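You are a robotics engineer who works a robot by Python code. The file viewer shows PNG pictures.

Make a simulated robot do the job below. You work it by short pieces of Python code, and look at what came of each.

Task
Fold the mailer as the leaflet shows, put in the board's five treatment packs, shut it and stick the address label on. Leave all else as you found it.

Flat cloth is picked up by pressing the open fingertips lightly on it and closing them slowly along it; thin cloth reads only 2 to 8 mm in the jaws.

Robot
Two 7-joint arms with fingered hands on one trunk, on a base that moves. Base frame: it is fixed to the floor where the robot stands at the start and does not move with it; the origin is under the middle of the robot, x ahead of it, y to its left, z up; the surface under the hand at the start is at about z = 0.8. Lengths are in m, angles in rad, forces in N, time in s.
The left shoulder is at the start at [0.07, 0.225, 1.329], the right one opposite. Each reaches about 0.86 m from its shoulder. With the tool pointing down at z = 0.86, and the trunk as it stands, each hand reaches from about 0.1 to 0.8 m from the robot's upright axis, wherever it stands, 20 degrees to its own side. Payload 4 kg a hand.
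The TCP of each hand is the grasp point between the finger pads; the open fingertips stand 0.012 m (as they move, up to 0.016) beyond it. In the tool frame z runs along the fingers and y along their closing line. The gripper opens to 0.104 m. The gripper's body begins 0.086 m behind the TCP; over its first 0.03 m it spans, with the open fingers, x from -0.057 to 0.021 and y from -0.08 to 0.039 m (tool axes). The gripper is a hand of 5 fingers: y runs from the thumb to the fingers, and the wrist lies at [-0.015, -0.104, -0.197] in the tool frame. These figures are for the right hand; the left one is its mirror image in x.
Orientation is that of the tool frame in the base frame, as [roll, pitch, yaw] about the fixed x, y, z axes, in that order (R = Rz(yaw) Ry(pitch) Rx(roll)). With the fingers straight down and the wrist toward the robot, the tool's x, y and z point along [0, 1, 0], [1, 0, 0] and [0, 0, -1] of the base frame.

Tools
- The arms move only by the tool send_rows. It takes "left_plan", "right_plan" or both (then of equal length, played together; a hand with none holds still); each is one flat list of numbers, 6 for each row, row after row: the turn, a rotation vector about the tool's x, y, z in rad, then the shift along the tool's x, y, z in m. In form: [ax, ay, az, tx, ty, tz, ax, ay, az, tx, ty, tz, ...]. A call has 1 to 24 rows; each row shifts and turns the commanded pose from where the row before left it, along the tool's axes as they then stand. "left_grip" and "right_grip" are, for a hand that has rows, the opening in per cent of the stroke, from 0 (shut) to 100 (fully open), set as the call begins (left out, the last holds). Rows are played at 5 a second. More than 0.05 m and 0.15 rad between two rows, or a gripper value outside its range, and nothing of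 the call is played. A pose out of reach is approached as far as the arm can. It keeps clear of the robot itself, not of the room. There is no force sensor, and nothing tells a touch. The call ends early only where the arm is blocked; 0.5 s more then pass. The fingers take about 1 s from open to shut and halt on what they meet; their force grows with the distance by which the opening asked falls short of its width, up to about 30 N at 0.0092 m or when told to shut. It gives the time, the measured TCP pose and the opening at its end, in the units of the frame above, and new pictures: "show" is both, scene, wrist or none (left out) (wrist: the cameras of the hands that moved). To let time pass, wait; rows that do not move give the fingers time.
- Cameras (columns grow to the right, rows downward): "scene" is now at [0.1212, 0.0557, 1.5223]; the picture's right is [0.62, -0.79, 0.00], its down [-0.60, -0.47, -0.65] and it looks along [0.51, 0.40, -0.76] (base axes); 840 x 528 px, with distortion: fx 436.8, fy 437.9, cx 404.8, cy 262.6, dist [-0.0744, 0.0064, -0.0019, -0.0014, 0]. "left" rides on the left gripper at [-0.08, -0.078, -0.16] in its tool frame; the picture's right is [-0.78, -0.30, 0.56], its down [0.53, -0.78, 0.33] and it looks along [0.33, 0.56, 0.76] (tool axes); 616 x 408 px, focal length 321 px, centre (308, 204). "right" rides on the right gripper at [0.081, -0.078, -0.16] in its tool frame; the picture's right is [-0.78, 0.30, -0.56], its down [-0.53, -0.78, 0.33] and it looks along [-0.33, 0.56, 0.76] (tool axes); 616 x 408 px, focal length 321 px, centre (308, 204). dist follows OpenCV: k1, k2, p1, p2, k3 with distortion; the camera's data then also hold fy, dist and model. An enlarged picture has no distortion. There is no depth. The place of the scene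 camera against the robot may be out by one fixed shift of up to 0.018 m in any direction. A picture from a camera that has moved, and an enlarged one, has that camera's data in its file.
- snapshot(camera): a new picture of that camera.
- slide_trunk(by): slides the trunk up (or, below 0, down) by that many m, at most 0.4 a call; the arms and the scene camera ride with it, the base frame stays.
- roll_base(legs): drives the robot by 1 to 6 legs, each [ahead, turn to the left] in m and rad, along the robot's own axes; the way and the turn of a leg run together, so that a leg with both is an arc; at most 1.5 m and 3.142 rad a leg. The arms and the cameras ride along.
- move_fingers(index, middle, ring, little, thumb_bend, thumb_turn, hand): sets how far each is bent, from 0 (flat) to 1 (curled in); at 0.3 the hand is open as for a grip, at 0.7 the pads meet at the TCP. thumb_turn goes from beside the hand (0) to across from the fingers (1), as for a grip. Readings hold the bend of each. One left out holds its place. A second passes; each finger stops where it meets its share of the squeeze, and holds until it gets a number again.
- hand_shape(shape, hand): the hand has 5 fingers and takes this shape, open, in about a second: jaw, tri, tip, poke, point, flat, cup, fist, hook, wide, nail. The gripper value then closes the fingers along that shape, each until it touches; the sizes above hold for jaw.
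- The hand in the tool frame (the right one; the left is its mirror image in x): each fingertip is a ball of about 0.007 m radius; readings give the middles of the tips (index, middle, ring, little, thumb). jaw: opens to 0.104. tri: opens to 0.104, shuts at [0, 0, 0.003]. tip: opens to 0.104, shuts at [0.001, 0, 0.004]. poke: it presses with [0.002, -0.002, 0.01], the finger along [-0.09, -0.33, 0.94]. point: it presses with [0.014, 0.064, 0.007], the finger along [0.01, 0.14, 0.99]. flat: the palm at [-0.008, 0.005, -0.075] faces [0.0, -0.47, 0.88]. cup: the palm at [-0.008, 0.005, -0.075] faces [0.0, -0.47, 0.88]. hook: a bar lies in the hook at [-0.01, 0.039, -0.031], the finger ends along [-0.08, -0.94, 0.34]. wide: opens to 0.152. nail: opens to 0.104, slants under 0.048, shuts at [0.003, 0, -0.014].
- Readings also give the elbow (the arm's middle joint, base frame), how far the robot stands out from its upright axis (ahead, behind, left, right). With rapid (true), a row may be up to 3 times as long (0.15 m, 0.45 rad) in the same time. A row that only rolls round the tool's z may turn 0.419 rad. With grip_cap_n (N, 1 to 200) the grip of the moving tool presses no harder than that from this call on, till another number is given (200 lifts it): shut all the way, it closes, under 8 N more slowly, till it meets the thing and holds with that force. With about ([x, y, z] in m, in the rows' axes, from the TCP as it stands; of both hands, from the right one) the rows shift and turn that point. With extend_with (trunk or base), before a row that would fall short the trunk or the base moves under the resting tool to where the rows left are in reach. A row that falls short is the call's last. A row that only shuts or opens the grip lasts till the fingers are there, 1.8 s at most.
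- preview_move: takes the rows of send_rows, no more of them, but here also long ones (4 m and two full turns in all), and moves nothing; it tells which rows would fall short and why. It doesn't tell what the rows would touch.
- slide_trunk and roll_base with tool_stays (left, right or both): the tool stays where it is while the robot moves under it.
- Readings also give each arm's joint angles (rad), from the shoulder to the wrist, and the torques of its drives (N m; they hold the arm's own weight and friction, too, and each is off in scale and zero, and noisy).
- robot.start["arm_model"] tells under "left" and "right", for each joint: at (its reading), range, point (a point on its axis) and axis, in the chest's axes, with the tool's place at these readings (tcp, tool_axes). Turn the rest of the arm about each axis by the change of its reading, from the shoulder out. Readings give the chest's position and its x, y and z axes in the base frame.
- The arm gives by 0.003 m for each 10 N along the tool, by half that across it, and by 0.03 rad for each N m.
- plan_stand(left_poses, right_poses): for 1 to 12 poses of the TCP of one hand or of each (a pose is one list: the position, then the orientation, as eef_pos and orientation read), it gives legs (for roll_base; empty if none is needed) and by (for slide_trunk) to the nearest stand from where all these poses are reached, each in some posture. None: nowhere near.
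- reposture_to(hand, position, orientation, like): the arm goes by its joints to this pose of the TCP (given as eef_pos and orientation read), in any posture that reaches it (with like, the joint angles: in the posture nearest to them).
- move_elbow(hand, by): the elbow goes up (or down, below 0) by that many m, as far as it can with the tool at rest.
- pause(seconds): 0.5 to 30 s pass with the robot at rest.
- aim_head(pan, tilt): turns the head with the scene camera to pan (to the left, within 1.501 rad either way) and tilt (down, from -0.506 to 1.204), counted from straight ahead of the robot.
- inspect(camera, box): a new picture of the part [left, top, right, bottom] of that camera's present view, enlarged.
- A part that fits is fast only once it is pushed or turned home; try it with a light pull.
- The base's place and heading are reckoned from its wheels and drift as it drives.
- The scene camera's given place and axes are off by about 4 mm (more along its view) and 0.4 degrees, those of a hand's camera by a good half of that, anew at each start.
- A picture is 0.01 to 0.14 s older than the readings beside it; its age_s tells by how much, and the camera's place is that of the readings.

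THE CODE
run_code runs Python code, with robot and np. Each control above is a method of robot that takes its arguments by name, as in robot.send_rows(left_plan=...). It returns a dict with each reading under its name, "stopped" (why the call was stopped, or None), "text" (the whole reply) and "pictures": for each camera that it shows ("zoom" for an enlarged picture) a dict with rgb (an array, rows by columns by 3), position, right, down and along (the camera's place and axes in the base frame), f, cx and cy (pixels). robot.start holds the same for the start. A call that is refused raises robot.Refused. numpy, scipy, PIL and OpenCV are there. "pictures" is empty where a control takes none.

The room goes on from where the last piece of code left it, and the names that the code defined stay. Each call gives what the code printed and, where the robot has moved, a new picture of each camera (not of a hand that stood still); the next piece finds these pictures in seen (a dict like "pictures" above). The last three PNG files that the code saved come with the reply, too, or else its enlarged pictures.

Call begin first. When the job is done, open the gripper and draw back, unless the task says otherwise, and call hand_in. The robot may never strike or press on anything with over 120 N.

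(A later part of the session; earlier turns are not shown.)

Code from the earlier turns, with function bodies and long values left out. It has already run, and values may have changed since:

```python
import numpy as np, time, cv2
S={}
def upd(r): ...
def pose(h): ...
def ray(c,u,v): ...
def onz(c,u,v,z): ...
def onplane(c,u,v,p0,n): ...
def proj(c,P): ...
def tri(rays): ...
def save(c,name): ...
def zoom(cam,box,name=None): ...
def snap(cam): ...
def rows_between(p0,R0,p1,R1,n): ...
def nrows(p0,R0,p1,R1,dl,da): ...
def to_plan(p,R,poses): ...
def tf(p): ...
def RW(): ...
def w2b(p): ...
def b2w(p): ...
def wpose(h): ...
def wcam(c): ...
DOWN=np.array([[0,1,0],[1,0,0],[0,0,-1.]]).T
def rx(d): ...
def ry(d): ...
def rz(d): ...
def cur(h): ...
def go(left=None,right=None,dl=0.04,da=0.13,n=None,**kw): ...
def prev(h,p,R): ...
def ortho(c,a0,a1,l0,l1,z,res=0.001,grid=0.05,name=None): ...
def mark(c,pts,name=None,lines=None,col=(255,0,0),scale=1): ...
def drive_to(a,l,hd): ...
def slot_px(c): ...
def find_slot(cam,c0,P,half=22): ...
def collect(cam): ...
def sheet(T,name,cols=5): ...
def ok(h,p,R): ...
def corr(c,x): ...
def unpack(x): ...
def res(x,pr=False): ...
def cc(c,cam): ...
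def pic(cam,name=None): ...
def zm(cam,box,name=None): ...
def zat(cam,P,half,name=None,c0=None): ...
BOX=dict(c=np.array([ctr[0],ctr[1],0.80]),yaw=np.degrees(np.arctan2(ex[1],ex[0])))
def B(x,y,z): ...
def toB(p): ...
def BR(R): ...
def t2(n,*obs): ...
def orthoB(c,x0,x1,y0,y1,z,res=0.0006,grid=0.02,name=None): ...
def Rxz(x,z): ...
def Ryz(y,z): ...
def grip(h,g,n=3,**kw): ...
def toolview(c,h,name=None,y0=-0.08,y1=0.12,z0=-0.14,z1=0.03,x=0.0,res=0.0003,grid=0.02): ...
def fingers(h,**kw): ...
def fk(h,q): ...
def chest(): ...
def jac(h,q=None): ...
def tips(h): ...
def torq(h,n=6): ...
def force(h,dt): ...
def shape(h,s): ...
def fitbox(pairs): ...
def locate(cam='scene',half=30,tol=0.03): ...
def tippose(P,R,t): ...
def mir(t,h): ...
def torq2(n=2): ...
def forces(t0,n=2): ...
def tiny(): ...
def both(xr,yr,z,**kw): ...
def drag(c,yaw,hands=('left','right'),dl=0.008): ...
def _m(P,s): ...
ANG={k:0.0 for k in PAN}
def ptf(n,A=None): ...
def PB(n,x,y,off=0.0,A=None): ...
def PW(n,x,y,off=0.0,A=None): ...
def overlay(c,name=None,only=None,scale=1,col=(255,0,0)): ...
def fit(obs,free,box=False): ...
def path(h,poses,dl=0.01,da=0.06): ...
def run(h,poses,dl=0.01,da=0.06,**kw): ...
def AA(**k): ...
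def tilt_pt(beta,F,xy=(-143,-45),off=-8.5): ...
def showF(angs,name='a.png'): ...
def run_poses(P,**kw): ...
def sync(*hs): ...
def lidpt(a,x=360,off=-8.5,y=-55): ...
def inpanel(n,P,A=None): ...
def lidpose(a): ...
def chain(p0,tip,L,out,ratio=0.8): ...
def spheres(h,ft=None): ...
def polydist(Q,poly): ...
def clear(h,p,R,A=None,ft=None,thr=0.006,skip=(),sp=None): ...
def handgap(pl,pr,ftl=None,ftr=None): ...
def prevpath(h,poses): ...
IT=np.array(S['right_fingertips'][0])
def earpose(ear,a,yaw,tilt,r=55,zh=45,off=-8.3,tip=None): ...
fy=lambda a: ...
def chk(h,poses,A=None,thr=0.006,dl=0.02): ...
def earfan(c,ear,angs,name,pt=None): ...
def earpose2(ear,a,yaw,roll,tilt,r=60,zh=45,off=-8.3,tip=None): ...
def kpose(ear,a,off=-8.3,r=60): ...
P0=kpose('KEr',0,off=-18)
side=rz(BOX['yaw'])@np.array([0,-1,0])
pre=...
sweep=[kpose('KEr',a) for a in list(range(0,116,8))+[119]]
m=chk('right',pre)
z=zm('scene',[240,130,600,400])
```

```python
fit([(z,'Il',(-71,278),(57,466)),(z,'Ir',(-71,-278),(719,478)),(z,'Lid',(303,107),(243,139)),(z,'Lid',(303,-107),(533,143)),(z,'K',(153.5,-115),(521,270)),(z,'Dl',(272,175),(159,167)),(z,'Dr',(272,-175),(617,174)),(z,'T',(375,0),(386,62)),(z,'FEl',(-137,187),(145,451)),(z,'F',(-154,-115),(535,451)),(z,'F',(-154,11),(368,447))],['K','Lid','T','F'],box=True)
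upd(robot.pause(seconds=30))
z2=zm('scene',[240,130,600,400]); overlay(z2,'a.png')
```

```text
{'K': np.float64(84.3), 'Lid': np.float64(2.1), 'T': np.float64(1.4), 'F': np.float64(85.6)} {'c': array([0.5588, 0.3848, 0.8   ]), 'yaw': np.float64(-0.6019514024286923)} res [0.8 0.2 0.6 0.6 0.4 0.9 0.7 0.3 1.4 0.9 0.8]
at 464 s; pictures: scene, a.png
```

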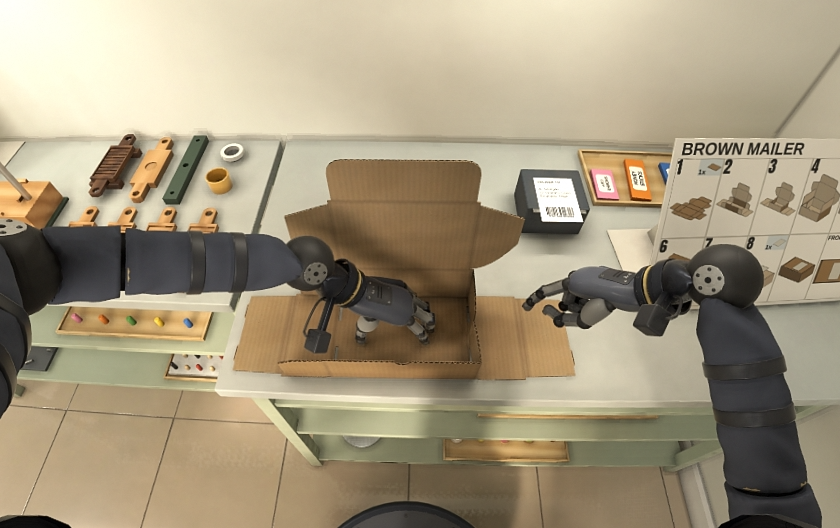

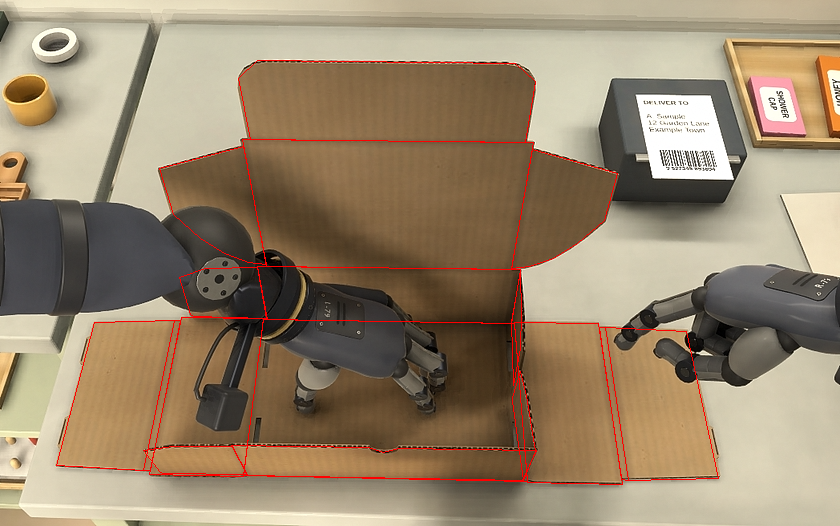

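```python
ANG['KEr']=91
lp=[(cur('left')[0]+[0,0,0.11],cur('left')[1]),(B(-0.05,0.26,0.14),BR(rz(-45)@DOWN))]
assert chk('left',[(cur('left')[0]+[0,0,0.02],cur('left')[1])]+lp)>-12
run('left',lp,dl=0.03,da=0.12)
shape('left','point'); shape('right','jaw'); grip('right',90,5); upd(robot.pause(seconds=1))
print(S['left_fingertips'])
RR=BR(rz(88)@DOWN)
rp=[(B(-0.02,-0.2,0.125),BR(rz(60)@DOWN)),(B(-0.012,-0.02,0.125),RR),(B(-0.012,-0.02,0.022),RR)]
assert chk('right',rp)>3
run('right',rp,dl=0.03,da=0.12); t0=torq2()
go(right=(B(-0.012,-0.02,0.005),RR),dl=0.005); print(forces(t0), b2w(S['right_elbow']))
ITL=np.array(S['left_fingertips'][0])
def fpose(a,off=-8.3,zh=36): return earpose('FEl',a,45+a*0.25,12,zh=zh,off=off,tip=ITL)
for a in (0,30,60,90,117):
    P,A=fpose(a); print(a,clear('left',*P,A),handgap(P,cur('right')))
def kposeL(a,off=-8.3,zh=38): return earpose2('KEl',a,20+a*0.25,24-a*0.02,-20+a*0.1,zh=zh,r=60,off=off,tip=ITL)
for a in (0,10,20,45,90,117):
    P,A=kposeL(a); A['FEl']=94; print(a,clear('left',*P,A),handgap(P,cur('right')))
```

```text
clear left {} | every row is in reach
left at [0.5091 0.6458 0.9397] err [-2.5176  0.4692 -0.3   ] mm rot [ 0.1 -0.   0.3] w 0.0941
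[[-0.0133, 0.059, 0.0028], [0.0103, -0.007, -0.0574], [0.0247, -0.0092, -0.0635], [0.037, -0.01, -0.0671], [-0.0173, 0.0314, -0.0267]]
clear right {} | every row is in reach
right at [0.5475 0.3671 0.8231] err [0.8447 2.1778 1.1   ] mm rot [ 0.  -0.2 -0.3] w 0.0968
right at [0.5452 0.367  0.8124] err [-1.4362  2.0456  7.4   ] mm rot [ 0.9 -0.7 -0.3] w 0.0944
{'left': array([ 0.4, -0.5, -1. ]), 'right': array([-1.2,  0.1, 11.4])} [0.3002 0.0875 0.9818]
0 {'FEl:idx2': -1, 'FEl:idx3': 0, 'FEl:idxT': 0} (139, 'idxT', 'idx2')
30 {'FEl:idx2': 0, 'FEl:idx3': 0, 'FEl:idxT': 0} (122, 'idxT', 'mid1')
60 {'FEl:idxT': 0, 'FEl:idx3': 0, 'FEl:idx2': 1} (97, 'idxT', 'mid1')
90 {'FEl:idxT': 0, 'FEl:idx3': 1, 'FEl:idx2': 2} (69, 'idxT', 'mid1')
117 {'FEl:idxT': 0, 'FEl:idx3': 1, 'FEl:idx2': 2} (45, 'idxT', 'mid1')
0 {'KEl:idxT': 0, 'KEl:idx3': 2, 'KEl:idx2': 4} (139, 'idxT', 'lit3')
10 {'KEl:idxT': 0, 'KEl:idx3': 2, 'KEl:idx2': 5} (136, 'idxT', 'ring2')
20 {'KEl:idxT': 0, 'KEl:idx3': 2, 'KEl:idx2': 5} (131, 'idxT', 'ring2')
45 {'KEl:idxT': 0, 'KEl:idx3': 2, 'KEl:idx2': 5} (113, 'idxT', 'mid1')
90 {'KEl:idxT': 0, 'KEl:idx3': 1, 'KEl:idx2': 3} (68, 'idxT', 'mid1')
117 {'KEl:idxT': 0, 'KEl:idx3': 1, 'KEl:idx2': 2} (42, 'idxT', 'mid1')
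at 479 s; pictures: scene, right, left
```

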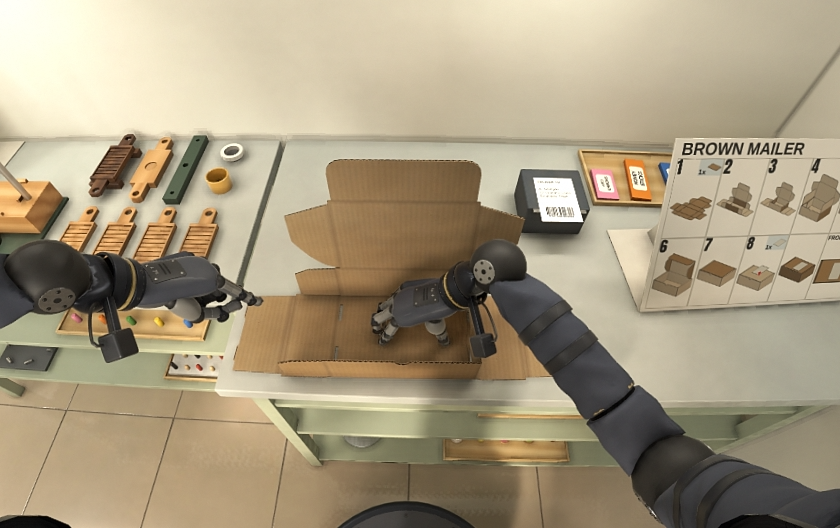

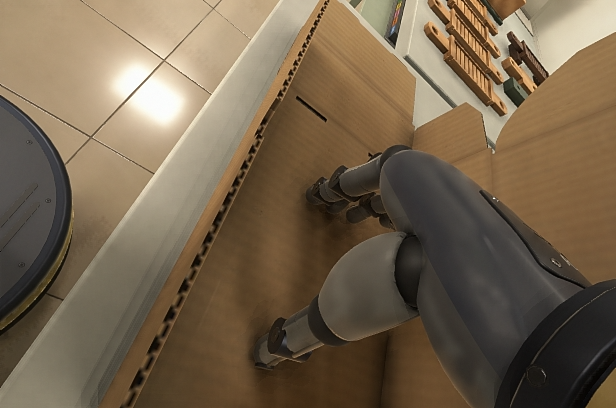

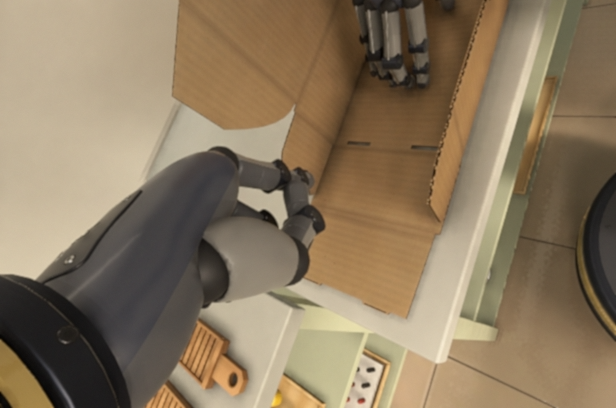

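```python
go(right=(B(-0.012,-0.02,0.003),RR),dl=0.005,verbose=False)
P0,_=fpose(0,off=-22)
pre=[(P0[0]+[0.0,0.04,0.05],P0[1]),P0]
sweep=[fpose(a)[0] for a in list(range(0,116,8))+[117]]
assert chk('left',pre)>3; print(prevpath('left',pre+sweep))
run('left',pre,dl=0.03,da=0.12); print(b2w(S['left_elbow']))
run('left',sweep,dl=0.01,da=0.1)
z=zm('scene',[280,285,400,385]); a=earfan(z,'FEl',range(70,131,5),None)
upd(robot.pause(seconds=8))
run('left',[(fpose(x)[0][0]*0+tippose(PW('FEl',-112.5,170,-8.3,AA(FEl=x)),cur('left')[1],ITL)[0],cur('left')[1]) for x in (110,100,90,80,65)],verbose=False)
z=zm('scene',[280,285,400,385]); b=earfan(z,'FEl',range(70,131,5),None)
save(np.hstack([a[:,150:700],b[:,150:700]]),'a.png')
```

```text
clear left {} | every row is in reach
every row is in reach
left at [0.427  0.6068 0.8274] err [-1.1038  0.0463  1.7359] mm rot [0.2 0.1 0.2] w 0.0
[0.2191 0.9229 1.2013]
left at [0.5306 0.5419 0.8322] err [-0.1699 -0.2896  0.7572] mm rot [0.3 0.3 0.4] w 0.0962
at 496 s; pictures: scene, left, a.png
```

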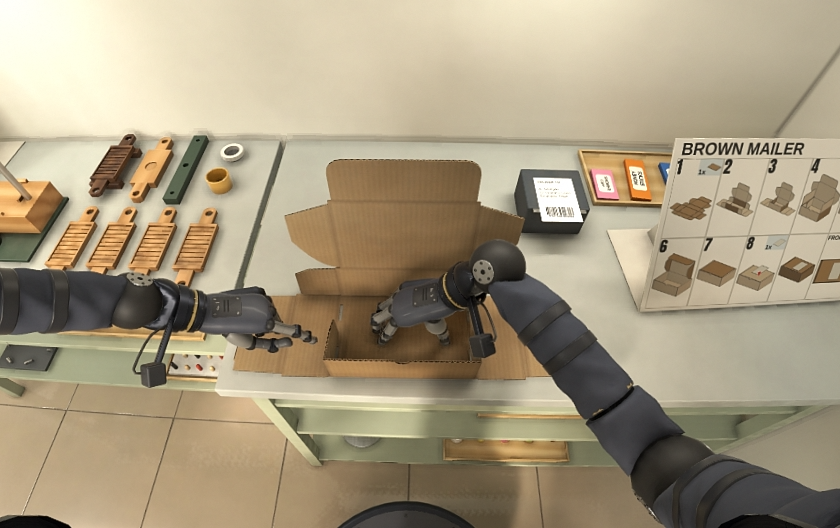

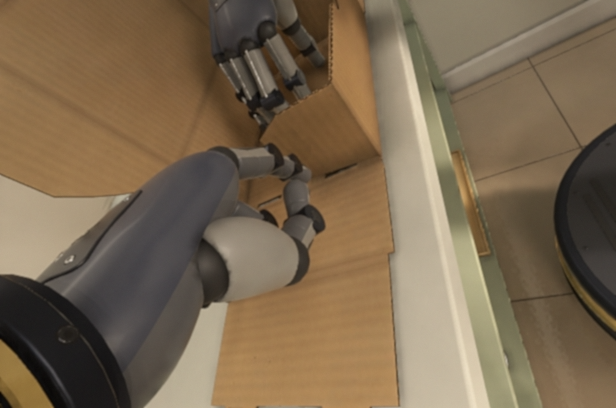

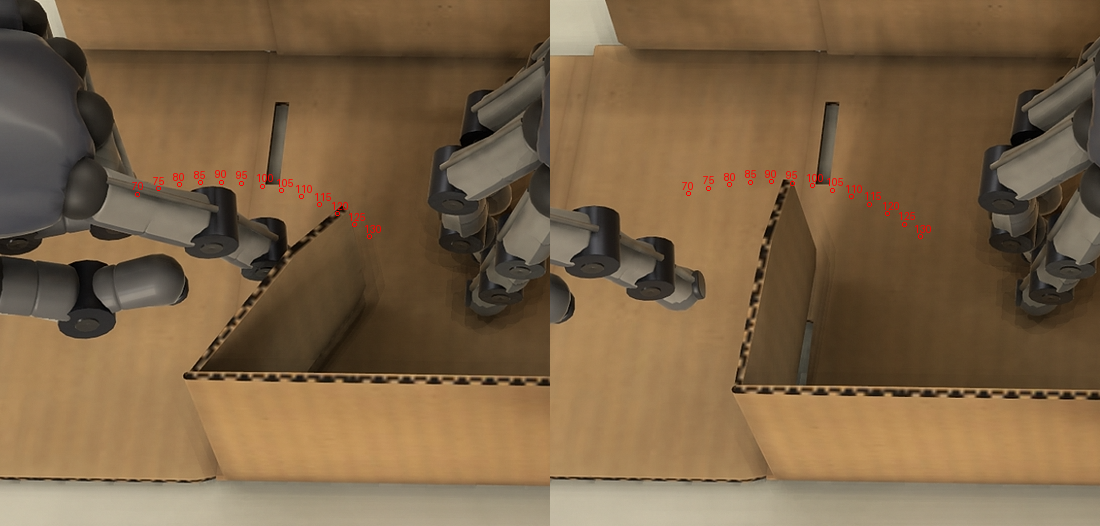

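```python
ANG['FEl']=94; ANG['F']=87
P0=kposeL(0,off=-18)[0]; side=rz(BOX['yaw'])@np.array([0,1,0])
pre=[(cur('left')[0]+side*0.05+[0,0,0.03],cur('left')[1]),(P0[0]+side*0.05+[-0.03,0,0.02],P0[1]),(P0[0]+side*0.04,P0[1]),P0]
sweep=[kposeL(a)[0] for a in list(range(0,116,8))+[119]]
assert chk('left',pre)>3; print(prevpath('left',pre+sweep))
run('left',pre,dl=0.02,da=0.12); print(b2w(S['left_elbow']))
run('left',sweep,dl=0.01,da=0.1)
z=zm('scene',[280,245,400,345]); a=earfan(z,'KEl',range(70,131,5),None)
upd(robot.pause(seconds=9))
run('left',[kposeL(x)[0] for x in (110,100,90,80,65)],verbose=False)
run('left',[(cur('left')[0]+side*0.04+[-0.03,0,0.06],cur('left')[1])],dl=0.03,verbose=False)
z=zm('scene',[280,245,400,345]); b=earfan(z,'KEl',range(70,131,5),None)
save(np.hstack([a[:,150:700],b[:,150:700]]),'a.png')
ANG['KEl']=93
z=zm('scene',[240,130,600,400]); overlay(z,'b.png')
```

```text
clear left {'KEl:thT': 2} | every row is in reach
Traceback (most recent call last):
  File "code63", line 6, in <module>
    assert chk('left',pre)>3; print(prevpath('left',pre+sweep))
           ^^^^^^^^^^^^^^^^^
AssertionError
at 496 s; pictures: scene
```

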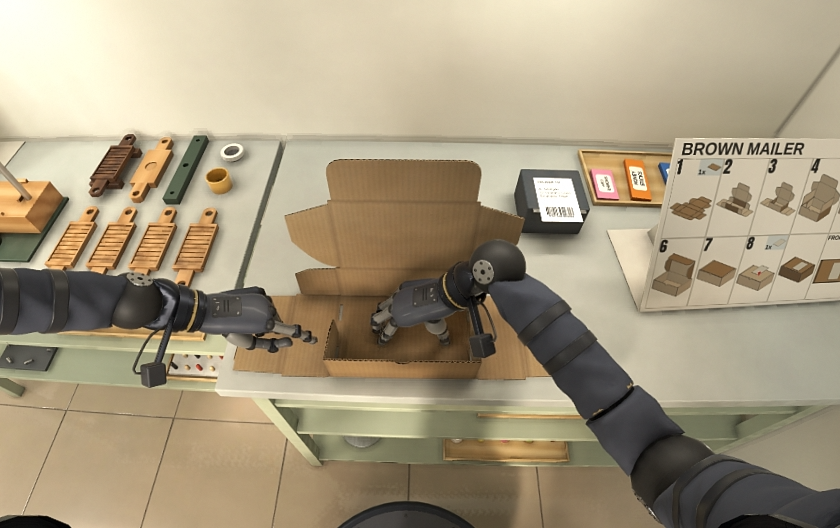

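```python
P0=kposeL(0,off=-14,zh=41)[0]
pre=[(cur('left')[0]+side*0.05+[0,0,0.03],cur('left')[1]),(P0[0]+side*0.05+[-0.03,0,0.02],P0[1]),(P0[0]+side*0.04,P0[1]),P0]
sweep=[kposeL(a,zh=40)[0] for a in list(range(0,116,8))+[119]]
assert chk('left',pre)>3; print(prevpath('left',pre+sweep))
run('left',pre,dl=0.02,da=0.12); print(b2w(S['left_elbow']))
run('left',sweep,dl=0.01,da=0.1)
z=zm('scene',[280,245,400,345]); a=earfan(z,'KEl',range(70,131,5),None)
upd(robot.pause(seconds=9))
run('left',[kposeL(x)[0] for x in (110,100,90,80,65)],verbose=False)
run('left',[(cur('left')[0]+side*0.04+[-0.03,0,0.06],cur('left')[1])],dl=0.03,verbose=False)
z=zm('scene',[280,245,400,345]); b=earfan(z,'KEl',range(70,131,5),None)
save(np.hstack([a[:,150:700],b[:,150:700]]),'a.png')
ANG['KEl']=93
z=zm('scene',[240,130,600,400]); overlay(z,'b.png')
```

```text
clear left {'KEl:thT': 5} | every row is in reach
every row is in reach
left at [0.6081 0.5979 0.8503] err [-0.8381  0.9448  1.7204] mm rot [0.1 0.  0.3] w 0.0962
[0.4152 0.8255 1.2795]
left at [0.5567 0.5321 0.8393] err [-0.5663  0.8562  2.0542] mm rot [0.1 0.1 0.1] w 0.0962
at 516 s; pictures: scene, left, a.png, b.png
```

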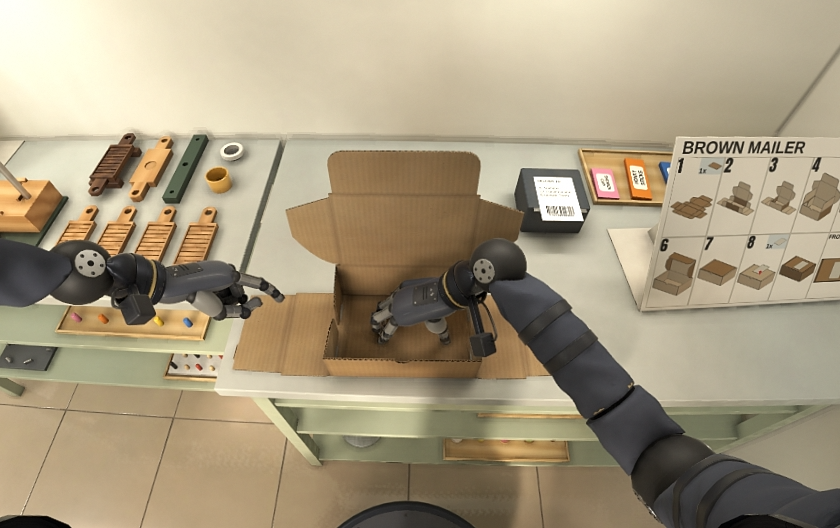

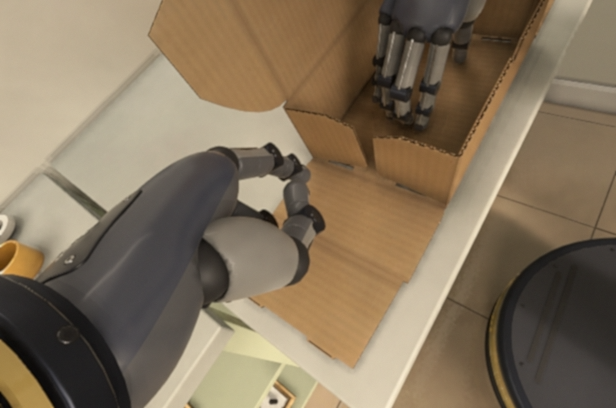

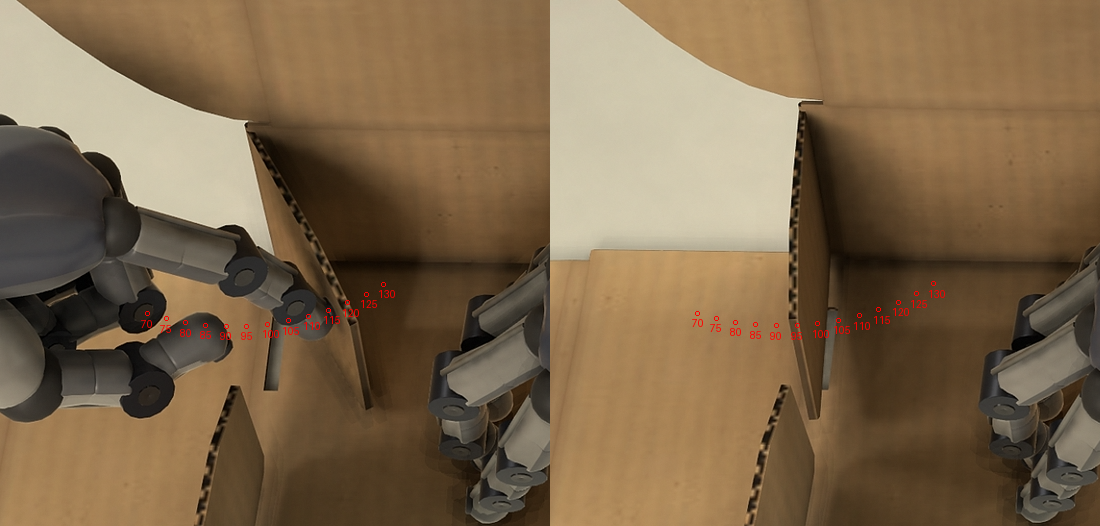

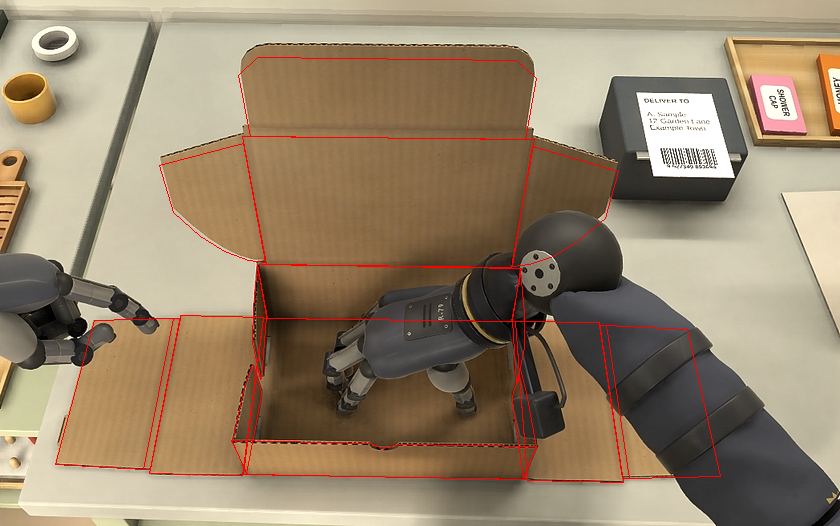

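```python
fit([(z,'Il',(-71,278),(57,464)),(z,'Ir',(-71,-278),(720,477)),(z,'Lid',(303,107),(244,125)),(z,'Lid',(303,-107),(532,128)),(z,'K',(153.5,115),(257,262)),(z,'Dl',(272,175),(161,156)),(z,'Dr',(272,-175),(617,162)),(z,'T',(375,0),(388,45)),(z,'F',(-154,115),(233,442)),(z,'F',(-154,-115),(537,447))],['K','Lid','T','F'],box=True)
ANG['KEl']=94.5
def wallpose(a,y=102,off=-8.3):
    A=AA(K=a); return tippose(PW('K',76.5+58,y,off,A),BR(rz(-102)@ry(-32)@DOWN),ITL),A
P0=wallpose(ANG['K'],off=-20)[0]
pre=[(P0[0]+side*0.11+[-0.05,0,0.02],P0[1]),(P0[0]+side*0.10,P0[1]),P0]
print(chk('left',pre), P0[0]+P0[1]@[0.015,-0.104,-0.197])
P,A=wallpose(91); print(clear('left',*P,A), clear('right',*cur('right'),A))
```

```text
{'K': np.float64(82.6), 'Lid': np.float64(-0.1), 'T': np.float64(3.0), 'F': np.float64(86.4)} {'c': array([0.5591, 0.3846, 0.8   ]), 'yaw': np.float64(-0.5557633027595484)} res [1.1 0.5 0.4 0.4 0.5 0.9 0.4 0.4 0.7 0.1]
clear left {} | left hand would fall short: row 1, 2, 3 (row 1: the arm is stretched; short by 0.008 m and 0.07 rad; the last pose is in reach with the trunk moved by -0.1 m; with extend_with the robot looks for a place from which the rows are in reach)
99 [0.7447 0.7177 0.939 ]
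{'K:idxT': 1, 'K:idx3': 1, 'Lid:idx2': 2, 'K:idx2': 2, 'Dl:idx2': 2, 'Lid:idx3': 2, 'Dl:idx3': 2, 'KEl:idx2': 5, 'KEl:idx3': 5, 'Dl:idx1': 5} {'table:idxT': -9, 'table:thT': -8, 'base:midT': -7, 'base:thT': -7, 'table:midT': -7, 'base:ringT': -6, 'base:idxT': -5, 'base:idx3': -5, 'table:ringT': -4, 'base:mid3': -3, 'table:idx3': -3, 'base:th3': -2, 'table:mid3': -1, 'base:ring3': 0, 'table:th3': 0, 'table:ring3': 2, 'base:mid2': 5, 'base:idx2': 5}
at 516 s; pictures: scene
```

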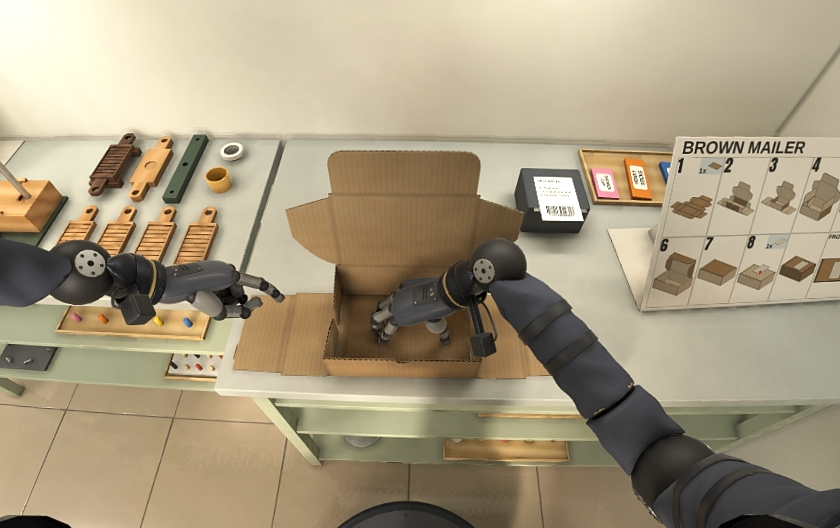

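```python
def wallpose(a,yaw,tilt,roll,y=106,off=-8.3,zh=55):
    A=AA(K=a); return tippose(PW('K',76.5+zh,y,off,A),BR(rz(-yaw)@ry(-tilt)@rx(roll)@DOWN),ITL),A
for yaw in (80,90,96):
  for tilt in (25,40):
    for roll in (0,15):
        P,A=wallpose(91,yaw,tilt,roll); P0=wallpose(82.6,yaw,tilt,roll,off=-16)[0]
        c={k:v for k,v in clear('left',*P,A).items() if v<2}
        print(yaw,tilt,roll,c,prevpath('left',[(P0[0]+side*0.05,P0[1]),P0,P])[:40])
```

```text
80 25 0 {'Dl:idx1': -7, 'Dl:palm': -2, 'Dl:idx2': -2, 'K:idx2': 0, 'Lid:idx2': 0, 'K:idx3': 1, 'Lid:idx3': 1, 'K:idxT': 1, 'Dl:idx3': 1} every row is in reach
80 25 15 {'Dl:idx2': -8, 'Dl:mid1': -8, 'Dl:idx1': -6, 'K:idx2': -5, 'Lid:idx2': -5, 'K:idx3': -5, 'Lid:idx3': -4, 'Dl:palm': -3, 'Dl:idx3': -3, 'KEl:idx2': -2, 'KEl:idx3': -1, 'K:idxT': 1} every row is in reach
80 40 0 {'Dl:idx1': -5, 'Dl:idx2': -4, 'K:idx2': -1, 'KEl:idx2': -1, 'K:idx3': 0, 'KEl:idx3': 0, 'K:idxT': 1} every row is in reach
80 40 15 {'Dl:idx2': -7, 'K:idx2': -6, 'KEl:idx2': -5, 'K:idx3': -5, 'KEl:idx3': -5, 'Dl:idx1': -4, 'Dl:idx3': -2, 'Lid:idx2': -1, 'Lid:idx3': -1, 'K:idxT': 0} every row is in reach
90 25 0 {'Dl:idx1': 0, 'K:idx2': 1, 'K:idx3': 1, 'Dl:idx2': 1, 'Lid:idx2': 1, 'K:idxT': 1, 'Lid:idx3': 1} every row is in reach
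90 25 15 {'Dl:idx1': -9, 'Dl:idx2': -8, 'K:idx2': -5, 'K:idx3': -4, 'Lid:idx2': -4, 'Lid:idx3': -3, 'Dl:idx3': -2, 'KEl:idx2': -2, 'KEl:idx3': -1, 'Dl:palm': 0, 'K:idxT': 0, 'Dl:mid1': 1} every row is in reach
90 40 0 {'Dl:idx1': 0, 'K:idx2': 1, 'KEl:idx2': 1, 'K:idx3': 1, 'K:idxT': 1, 'Dl:idx2': 1, 'KEl:idx3': 1} left hand would fall short: row 1, 2, 3 
90 40 15 {'Dl:idx1': -9, 'Dl:idx2': -8, 'K:idx2': -5, 'KEl:idx2': -5, 'K:idx3': -4, 'KEl:idx3': -4, 'Dl:idx3': -1, 'Lid:idx2': 0, 'K:idxT': 0, 'Lid:idx3': 0} every row is in reach
96 25 0 {'K:idx3': 1, 'K:idxT': 1, 'K:idx2': 1, 'Lid:idx2': 1} left hand would fall short: row 1 (row 1
96 25 15 {'Dl:idx1': -10, 'Dl:idx2': -8, 'K:idx2': -4, 'K:idx3': -4, 'Lid:idx2': -3, 'Lid:idx3': -3, 'Dl:idx3': -2, 'KEl:idx2': -2, 'Dl:palm': -1, 'KEl:idx3': -1, 'K:idxT': 0} every row is in reach
96 40 0 {'K:idxT': 1, 'K:idx3': 1, 'K:idx2': 1} left hand would fall short: row 1, 2, 3 
96 40 15 {'Dl:idx1': -8, 'Dl:idx2': -7, 'K:idx2': -4, 'KEl:idx2': -4, 'K:idx3': -3, 'KEl:idx3': -3, 'Dl:idx3': 0, 'K:idxT': 0, 'Lid:idx2': 1, 'Lid:idx3': 1} left hand would fall short: row 1 (row 1
at 516 s; pictures: scene
```

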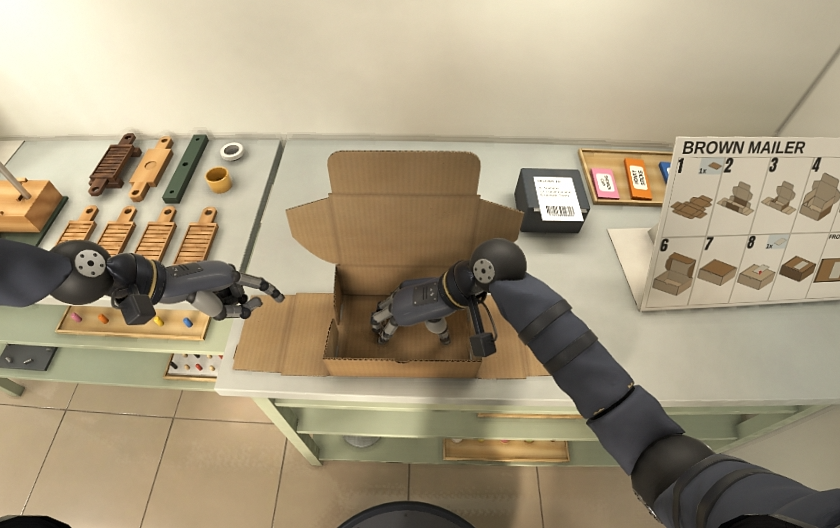

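```python
cfg=(87,25,-8)
P0=wallpose(82.6,*cfg,off=-16)[0]; P1,A=wallpose(92.5,*cfg)
pre=[(P0[0]+side*0.085+[-0.04,0,0.0],P0[1]),(P0[0]+side*0.075,P0[1]),P0]
m=chk('left',pre); print(clear('left',*P1,A))
assert m>1 and prevpath('left',pre+[P1]).startswith('every')
run('left',pre,dl=0.02,da=0.12); print(b2w(S['left_elbow'])); t0=torq2()
run('left',[P1],dl=0.004); print(forces(t0))
ANG['K']=91
z=zm('scene',[240,130,600,400]); overlay(z,'b.png')
```

```text
clear left {} | left hand would fall short: row 2 (row 2: the arm is stretched; short by 0.016 m and 0.0 rad; another posture of the arm reaches the last pose; with extend_with the robot looks for a place from which the rows are in reach)
{'K:idxT': 2, 'K:idx3': 2, 'K:idx2': 4, 'Lid:idx2': 4, 'Dl:idx2': 5, 'Lid:idx3': 5, 'Dl:idx3': 5, 'KEl:idx2': 5, 'KEl:idx3': 6}
Traceback (most recent call last):
  File "code67", line 6, in <module>
    assert m>1 and prevpath('left',pre+[P1]).startswith('every')
           ^^^^^^^^^^^^^^^^^^^^^^^^^^^^^^^^^^^^^^^^^^^^^^^^^^^^^
AssertionError
at 516 s; pictures: scene
```

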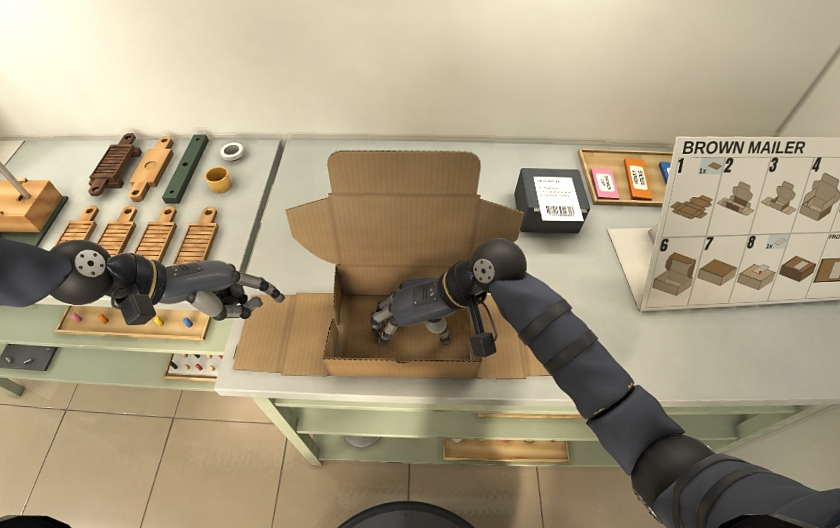

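```python
go(right=(B(-0.012,-0.02,0.025),RR),verbose=False)
upd(robot.move_elbow(hand='right',by=0.10))
r=upd(robot.slide_trunk(by=-0.06,tool_stays='both')); sync('left','right'); print(S['chest position'],b2w(S['right_elbow']))
t0=torq2(); go(right=(B(-0.012,-0.02,0.005),RR),dl=0.005); print(forces(t0))
ANG['K']=82.6
m=chk('left',pre)
assert m>1 and prevpath('left',pre+[P1]).startswith('every')
run('left',pre,dl=0.02,da=0.12); print(b2w(S['left_elbow'])); t0=torq2()
run('left',[P1],dl=0.004); print(forces(t0))
ANG['K']=91
z=zm('scene',[240,110,600,400]); overlay(z,'b.png')
```

```text
[-0.0304, 0.3907, 1.2214] [ 0.4056 -0.0106  1.0478]
right at [0.5463 0.3657 0.8131] err [-0.6069  0.9831  8.1   ] mm rot [ 1.1 -0.3  0.1] w 0.0932
{'left': array([ 0.7, -1.1, -1.6]), 'right': array([ 0.1, -0.4, 13.8])}
clear left {} | every row is in reach
left at [0.67   0.5407 0.8281] err [-0.8505 -3.3513 -1.2821] mm rot [ 0.2  0.1 -0.2] w 0.0962
[0.4382 0.7601 1.1094]
left at [0.654  0.5417 0.8317] err [ 0.1937 -2.5114 -0.5106] mm rot [0.1 0.  0. ] w 0.0
{'left': array([2.8, 0.6, 0. ]), 'right': array([-0.5, -0.4,  0.9])}
at 530 s; pictures: scene, left, b.png
```

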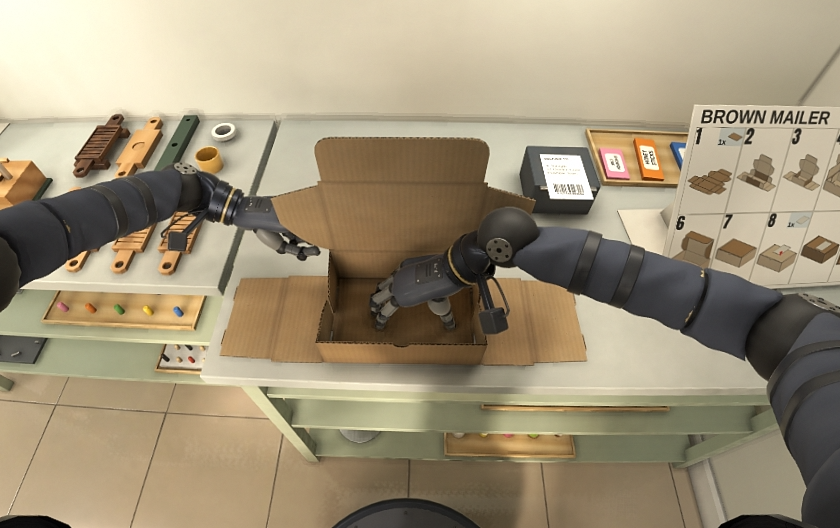

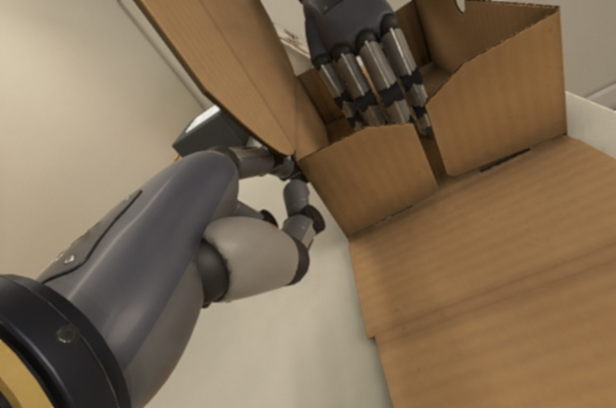

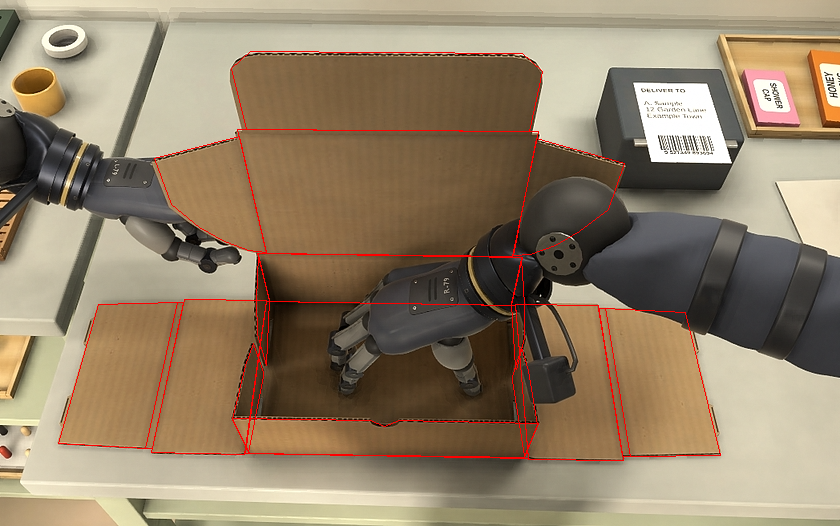

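```python
upd(robot.pause(seconds=30)); upd(robot.pause(seconds=30))
run('left',[P0,pre[1],pre[0]],dl=0.01)
ANG['K']=88
z=zm('scene',[240,110,600,400]); overlay(z,'b.png')
```

```text
left at [0.63   0.6274 0.8284] err [-1.7188 -1.5804 -0.9821] mm rot [ 0.1 -0.  -0.1] w 0.0
at 594 s; pictures: scene, right, left, b.png
```

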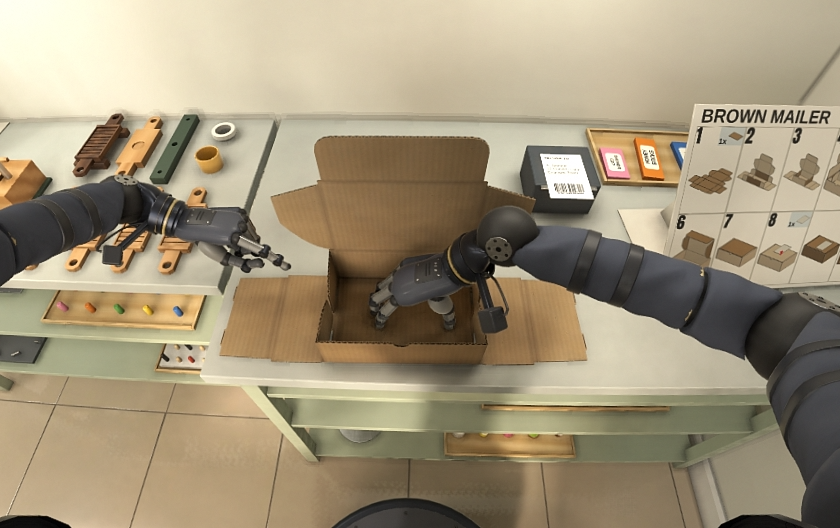

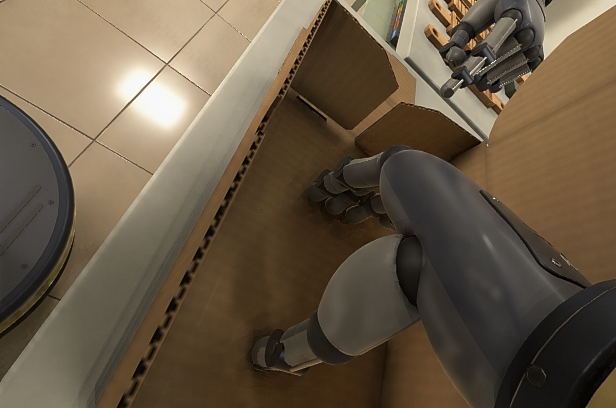

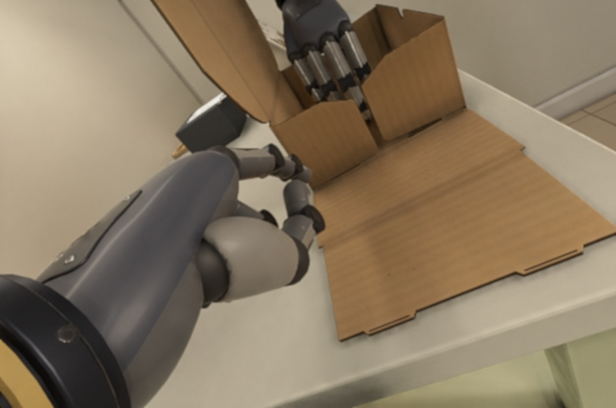

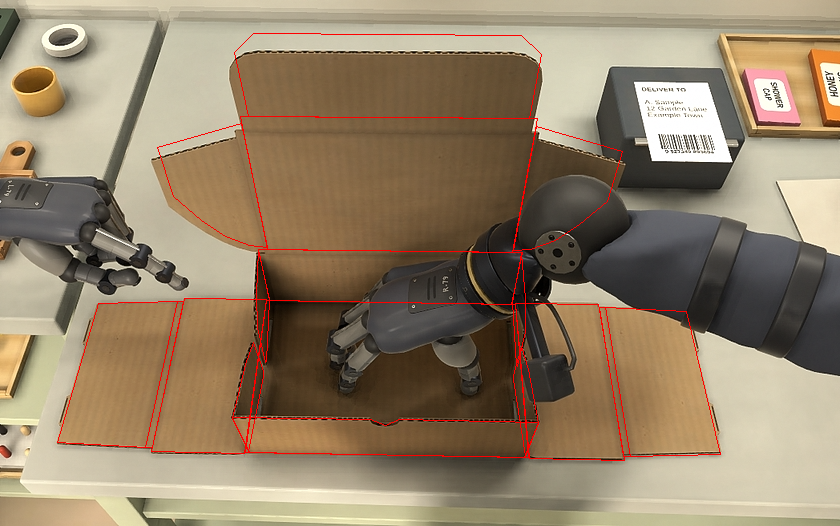

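```python
ANG['K']=91; ANG['Lid']=0
Rp=BR(rz(-50)@ry(-35)@DOWN)
def lidpush(off): return tippose(PW('Lid',280,80,off),Rp,ITL)
pre=[(cur('left')[0]+[-0.10,0.01,0.05],cur('left')[1]),(lidpush(40)[0]+[0,0.06,0],Rp),lidpush(25)]
assert chk('left',pre)>3; print(handgap(pre[-1],cur('right')), prevpath('left',pre+[lidpush(-25)]))
run('left',pre,dl=0.03,da=0.12)
run('left',[lidpush(-22)],dl=0.008)
upd(robot.pause(seconds=10))
run('left',[lidpush(30)],dl=0.01)
ANG['K']=87; ANG['Lid']=-3
z=zm('scene',[240,100,600,400]); overlay(z,'b.png')
```

```text
clear left {} | every row is in reach
(123, 'idxT', 'palm') every row is in reach
left at [0.5854 0.5079 0.9723] err [-0.9886 -3.26   -0.1853] mm rot [ 0.3 -0.1 -0.3] w 0.0
left at [0.6317 0.5097 0.9725] err [-1.7188 -1.0306 -0.8056] mm rot [ 0.2 -0.1 -0.4] w 0.0
left at [0.5796 0.5084 0.9732] err [-1.7659 -2.8146  0.802 ] mm rot [ 0.2 -0.1 -0.3] w 0.0
at 610 s; pictures: scene, left, b.png
```

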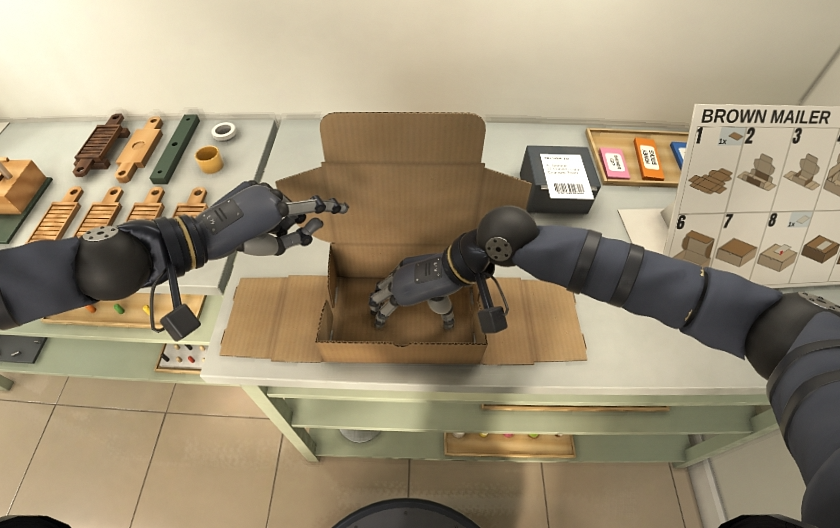

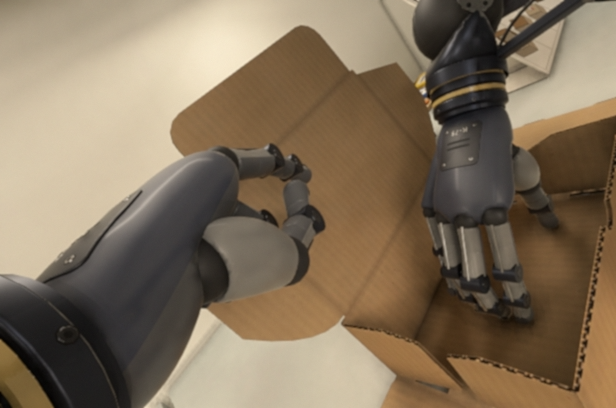

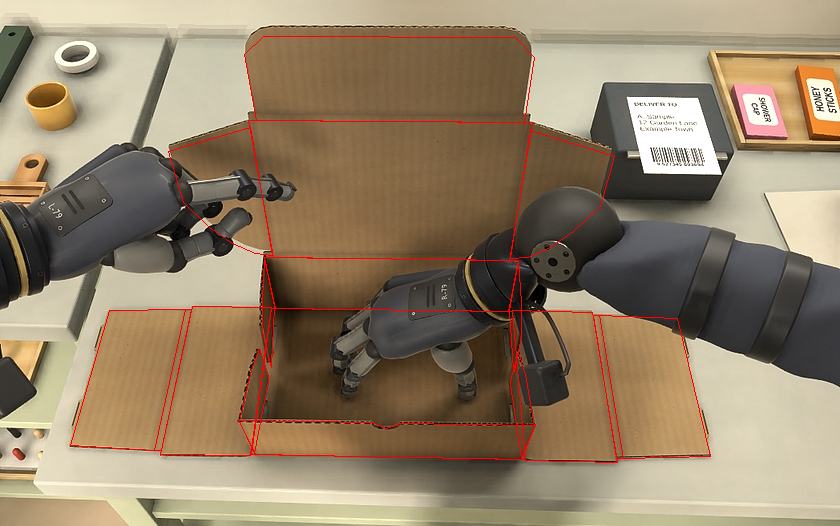

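```python
fit([(z,'Lid',(303,107),(250,112)),(z,'Lid',(303,-107),(530,115)),(z,'K',(153.5,115),(263,255)),(z,'Dl',(272,175),(169,146)),(z,'Dr',(272,-175),(614,149)),(z,'T',(375,0),(388,28))],['K','Lid','T'])
run('left',[(B(-0.06,0.26,0.15),BR(rz(-35)@ry(-15)@DOWN))],dl=0.03,da=0.12,verbose=False)
def thumbhook(h):
    shape(h,'nail'); grip(h,30,6); fingers(h,index=0,middle=0,ring=0,little=0); upd(robot.pause(seconds=1.5)); print(S[h+'_fingertips']); return np.array(S[h+'_fingertips'][4])
TNL=thumbhook('left')
go(right=(B(-0.012,-0.02,0.025),RR),verbose=False)
r=upd(robot.slide_trunk(by=0.09,tool_stays='both')); sync('left','right'); print(S['chest position'])
RR6=BR(ry(7)@rz(90)@DOWN)
go(right=(B(-0.045,-0.01,0.024),RR6),dl=0.01)
for x in (-0.055,-0.06,-0.065): print(x,clear('right',B(x,-0.01,0.024),RR6))
```

```text
{'K': np.float64(85.2), 'Lid': np.float64(-4.0), 'T': np.float64(4.2)}  res [0.7 0.6 1.4 1.6 1.5 1. ]
[[-0.0109, 0.093, -0.0214], [0.01, 0.0738, -0.0068], [0.0301, 0.0645, -0.0116], [0.0467, 0.0527, -0.0263], [-0.002, -0.0248, -0.0145]]
[-0.0305, 0.3909, 1.315]
right at [0.5146 0.3743 0.8241] err [ 0.5313 -0.721   0.1   ] mm rot [ 0.1 -0.1 -0.1] w 0.0938
-0.055 {}
-0.06 {'F:idxT': 4, 'F:th1': 4, 'F:idx3': 4, 'F:idx2': 5, 'F:th2': 5}
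-0.065 {'F:idxT': -1, 'F:th1': -1, 'F:idx3': -1, 'F:idx2': 0, 'F:th2': 0, 'F:th3': 1, 'F:idx1': 2, 'F:thT': 4}
at 622 s; pictures: scene, right, left
```

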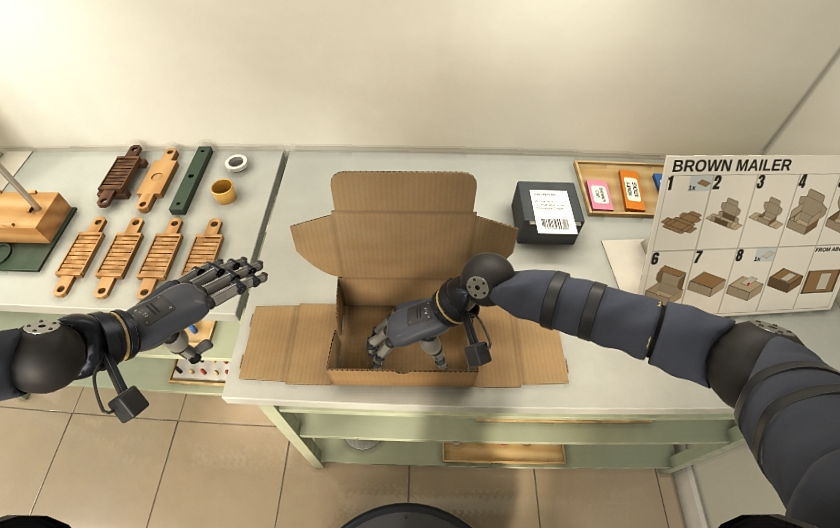

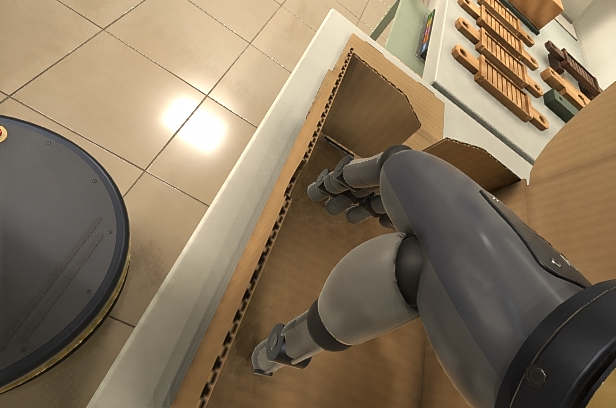

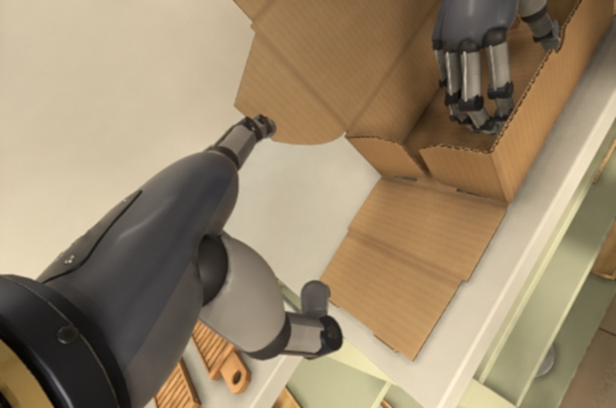

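```python
print(prevpath('right',[(B(-0.126,-0.01,0.024),RR6)]))
go(right=(B(-0.126,-0.01,0.024),RR6),dl=0.005)
BOX['c']=B(-0.061,0,0)
go(right=(B(-0.025,-0.02,0.03),BR(rz(88)@DOWN)),dl=0.01)
upd(robot.aim_head(pan=0,tilt=1.1))
z=zm('scene',[200,100,620,400]); overlay(z,'b.png')
```

```text
every row is in reach
right at [0.4322 0.3772 0.8243] err [-0.8036  1.3634  0.3   ] mm rot [ 0.1 -0.1 -0.1] w 0.094
right at [0.4738 0.366  0.83  ] err [ 0.8626  0.547  -0.    ] mm rot [0.3 0.2 0. ] w 0.094
at 629 s; pictures: scene, right, b.png
```

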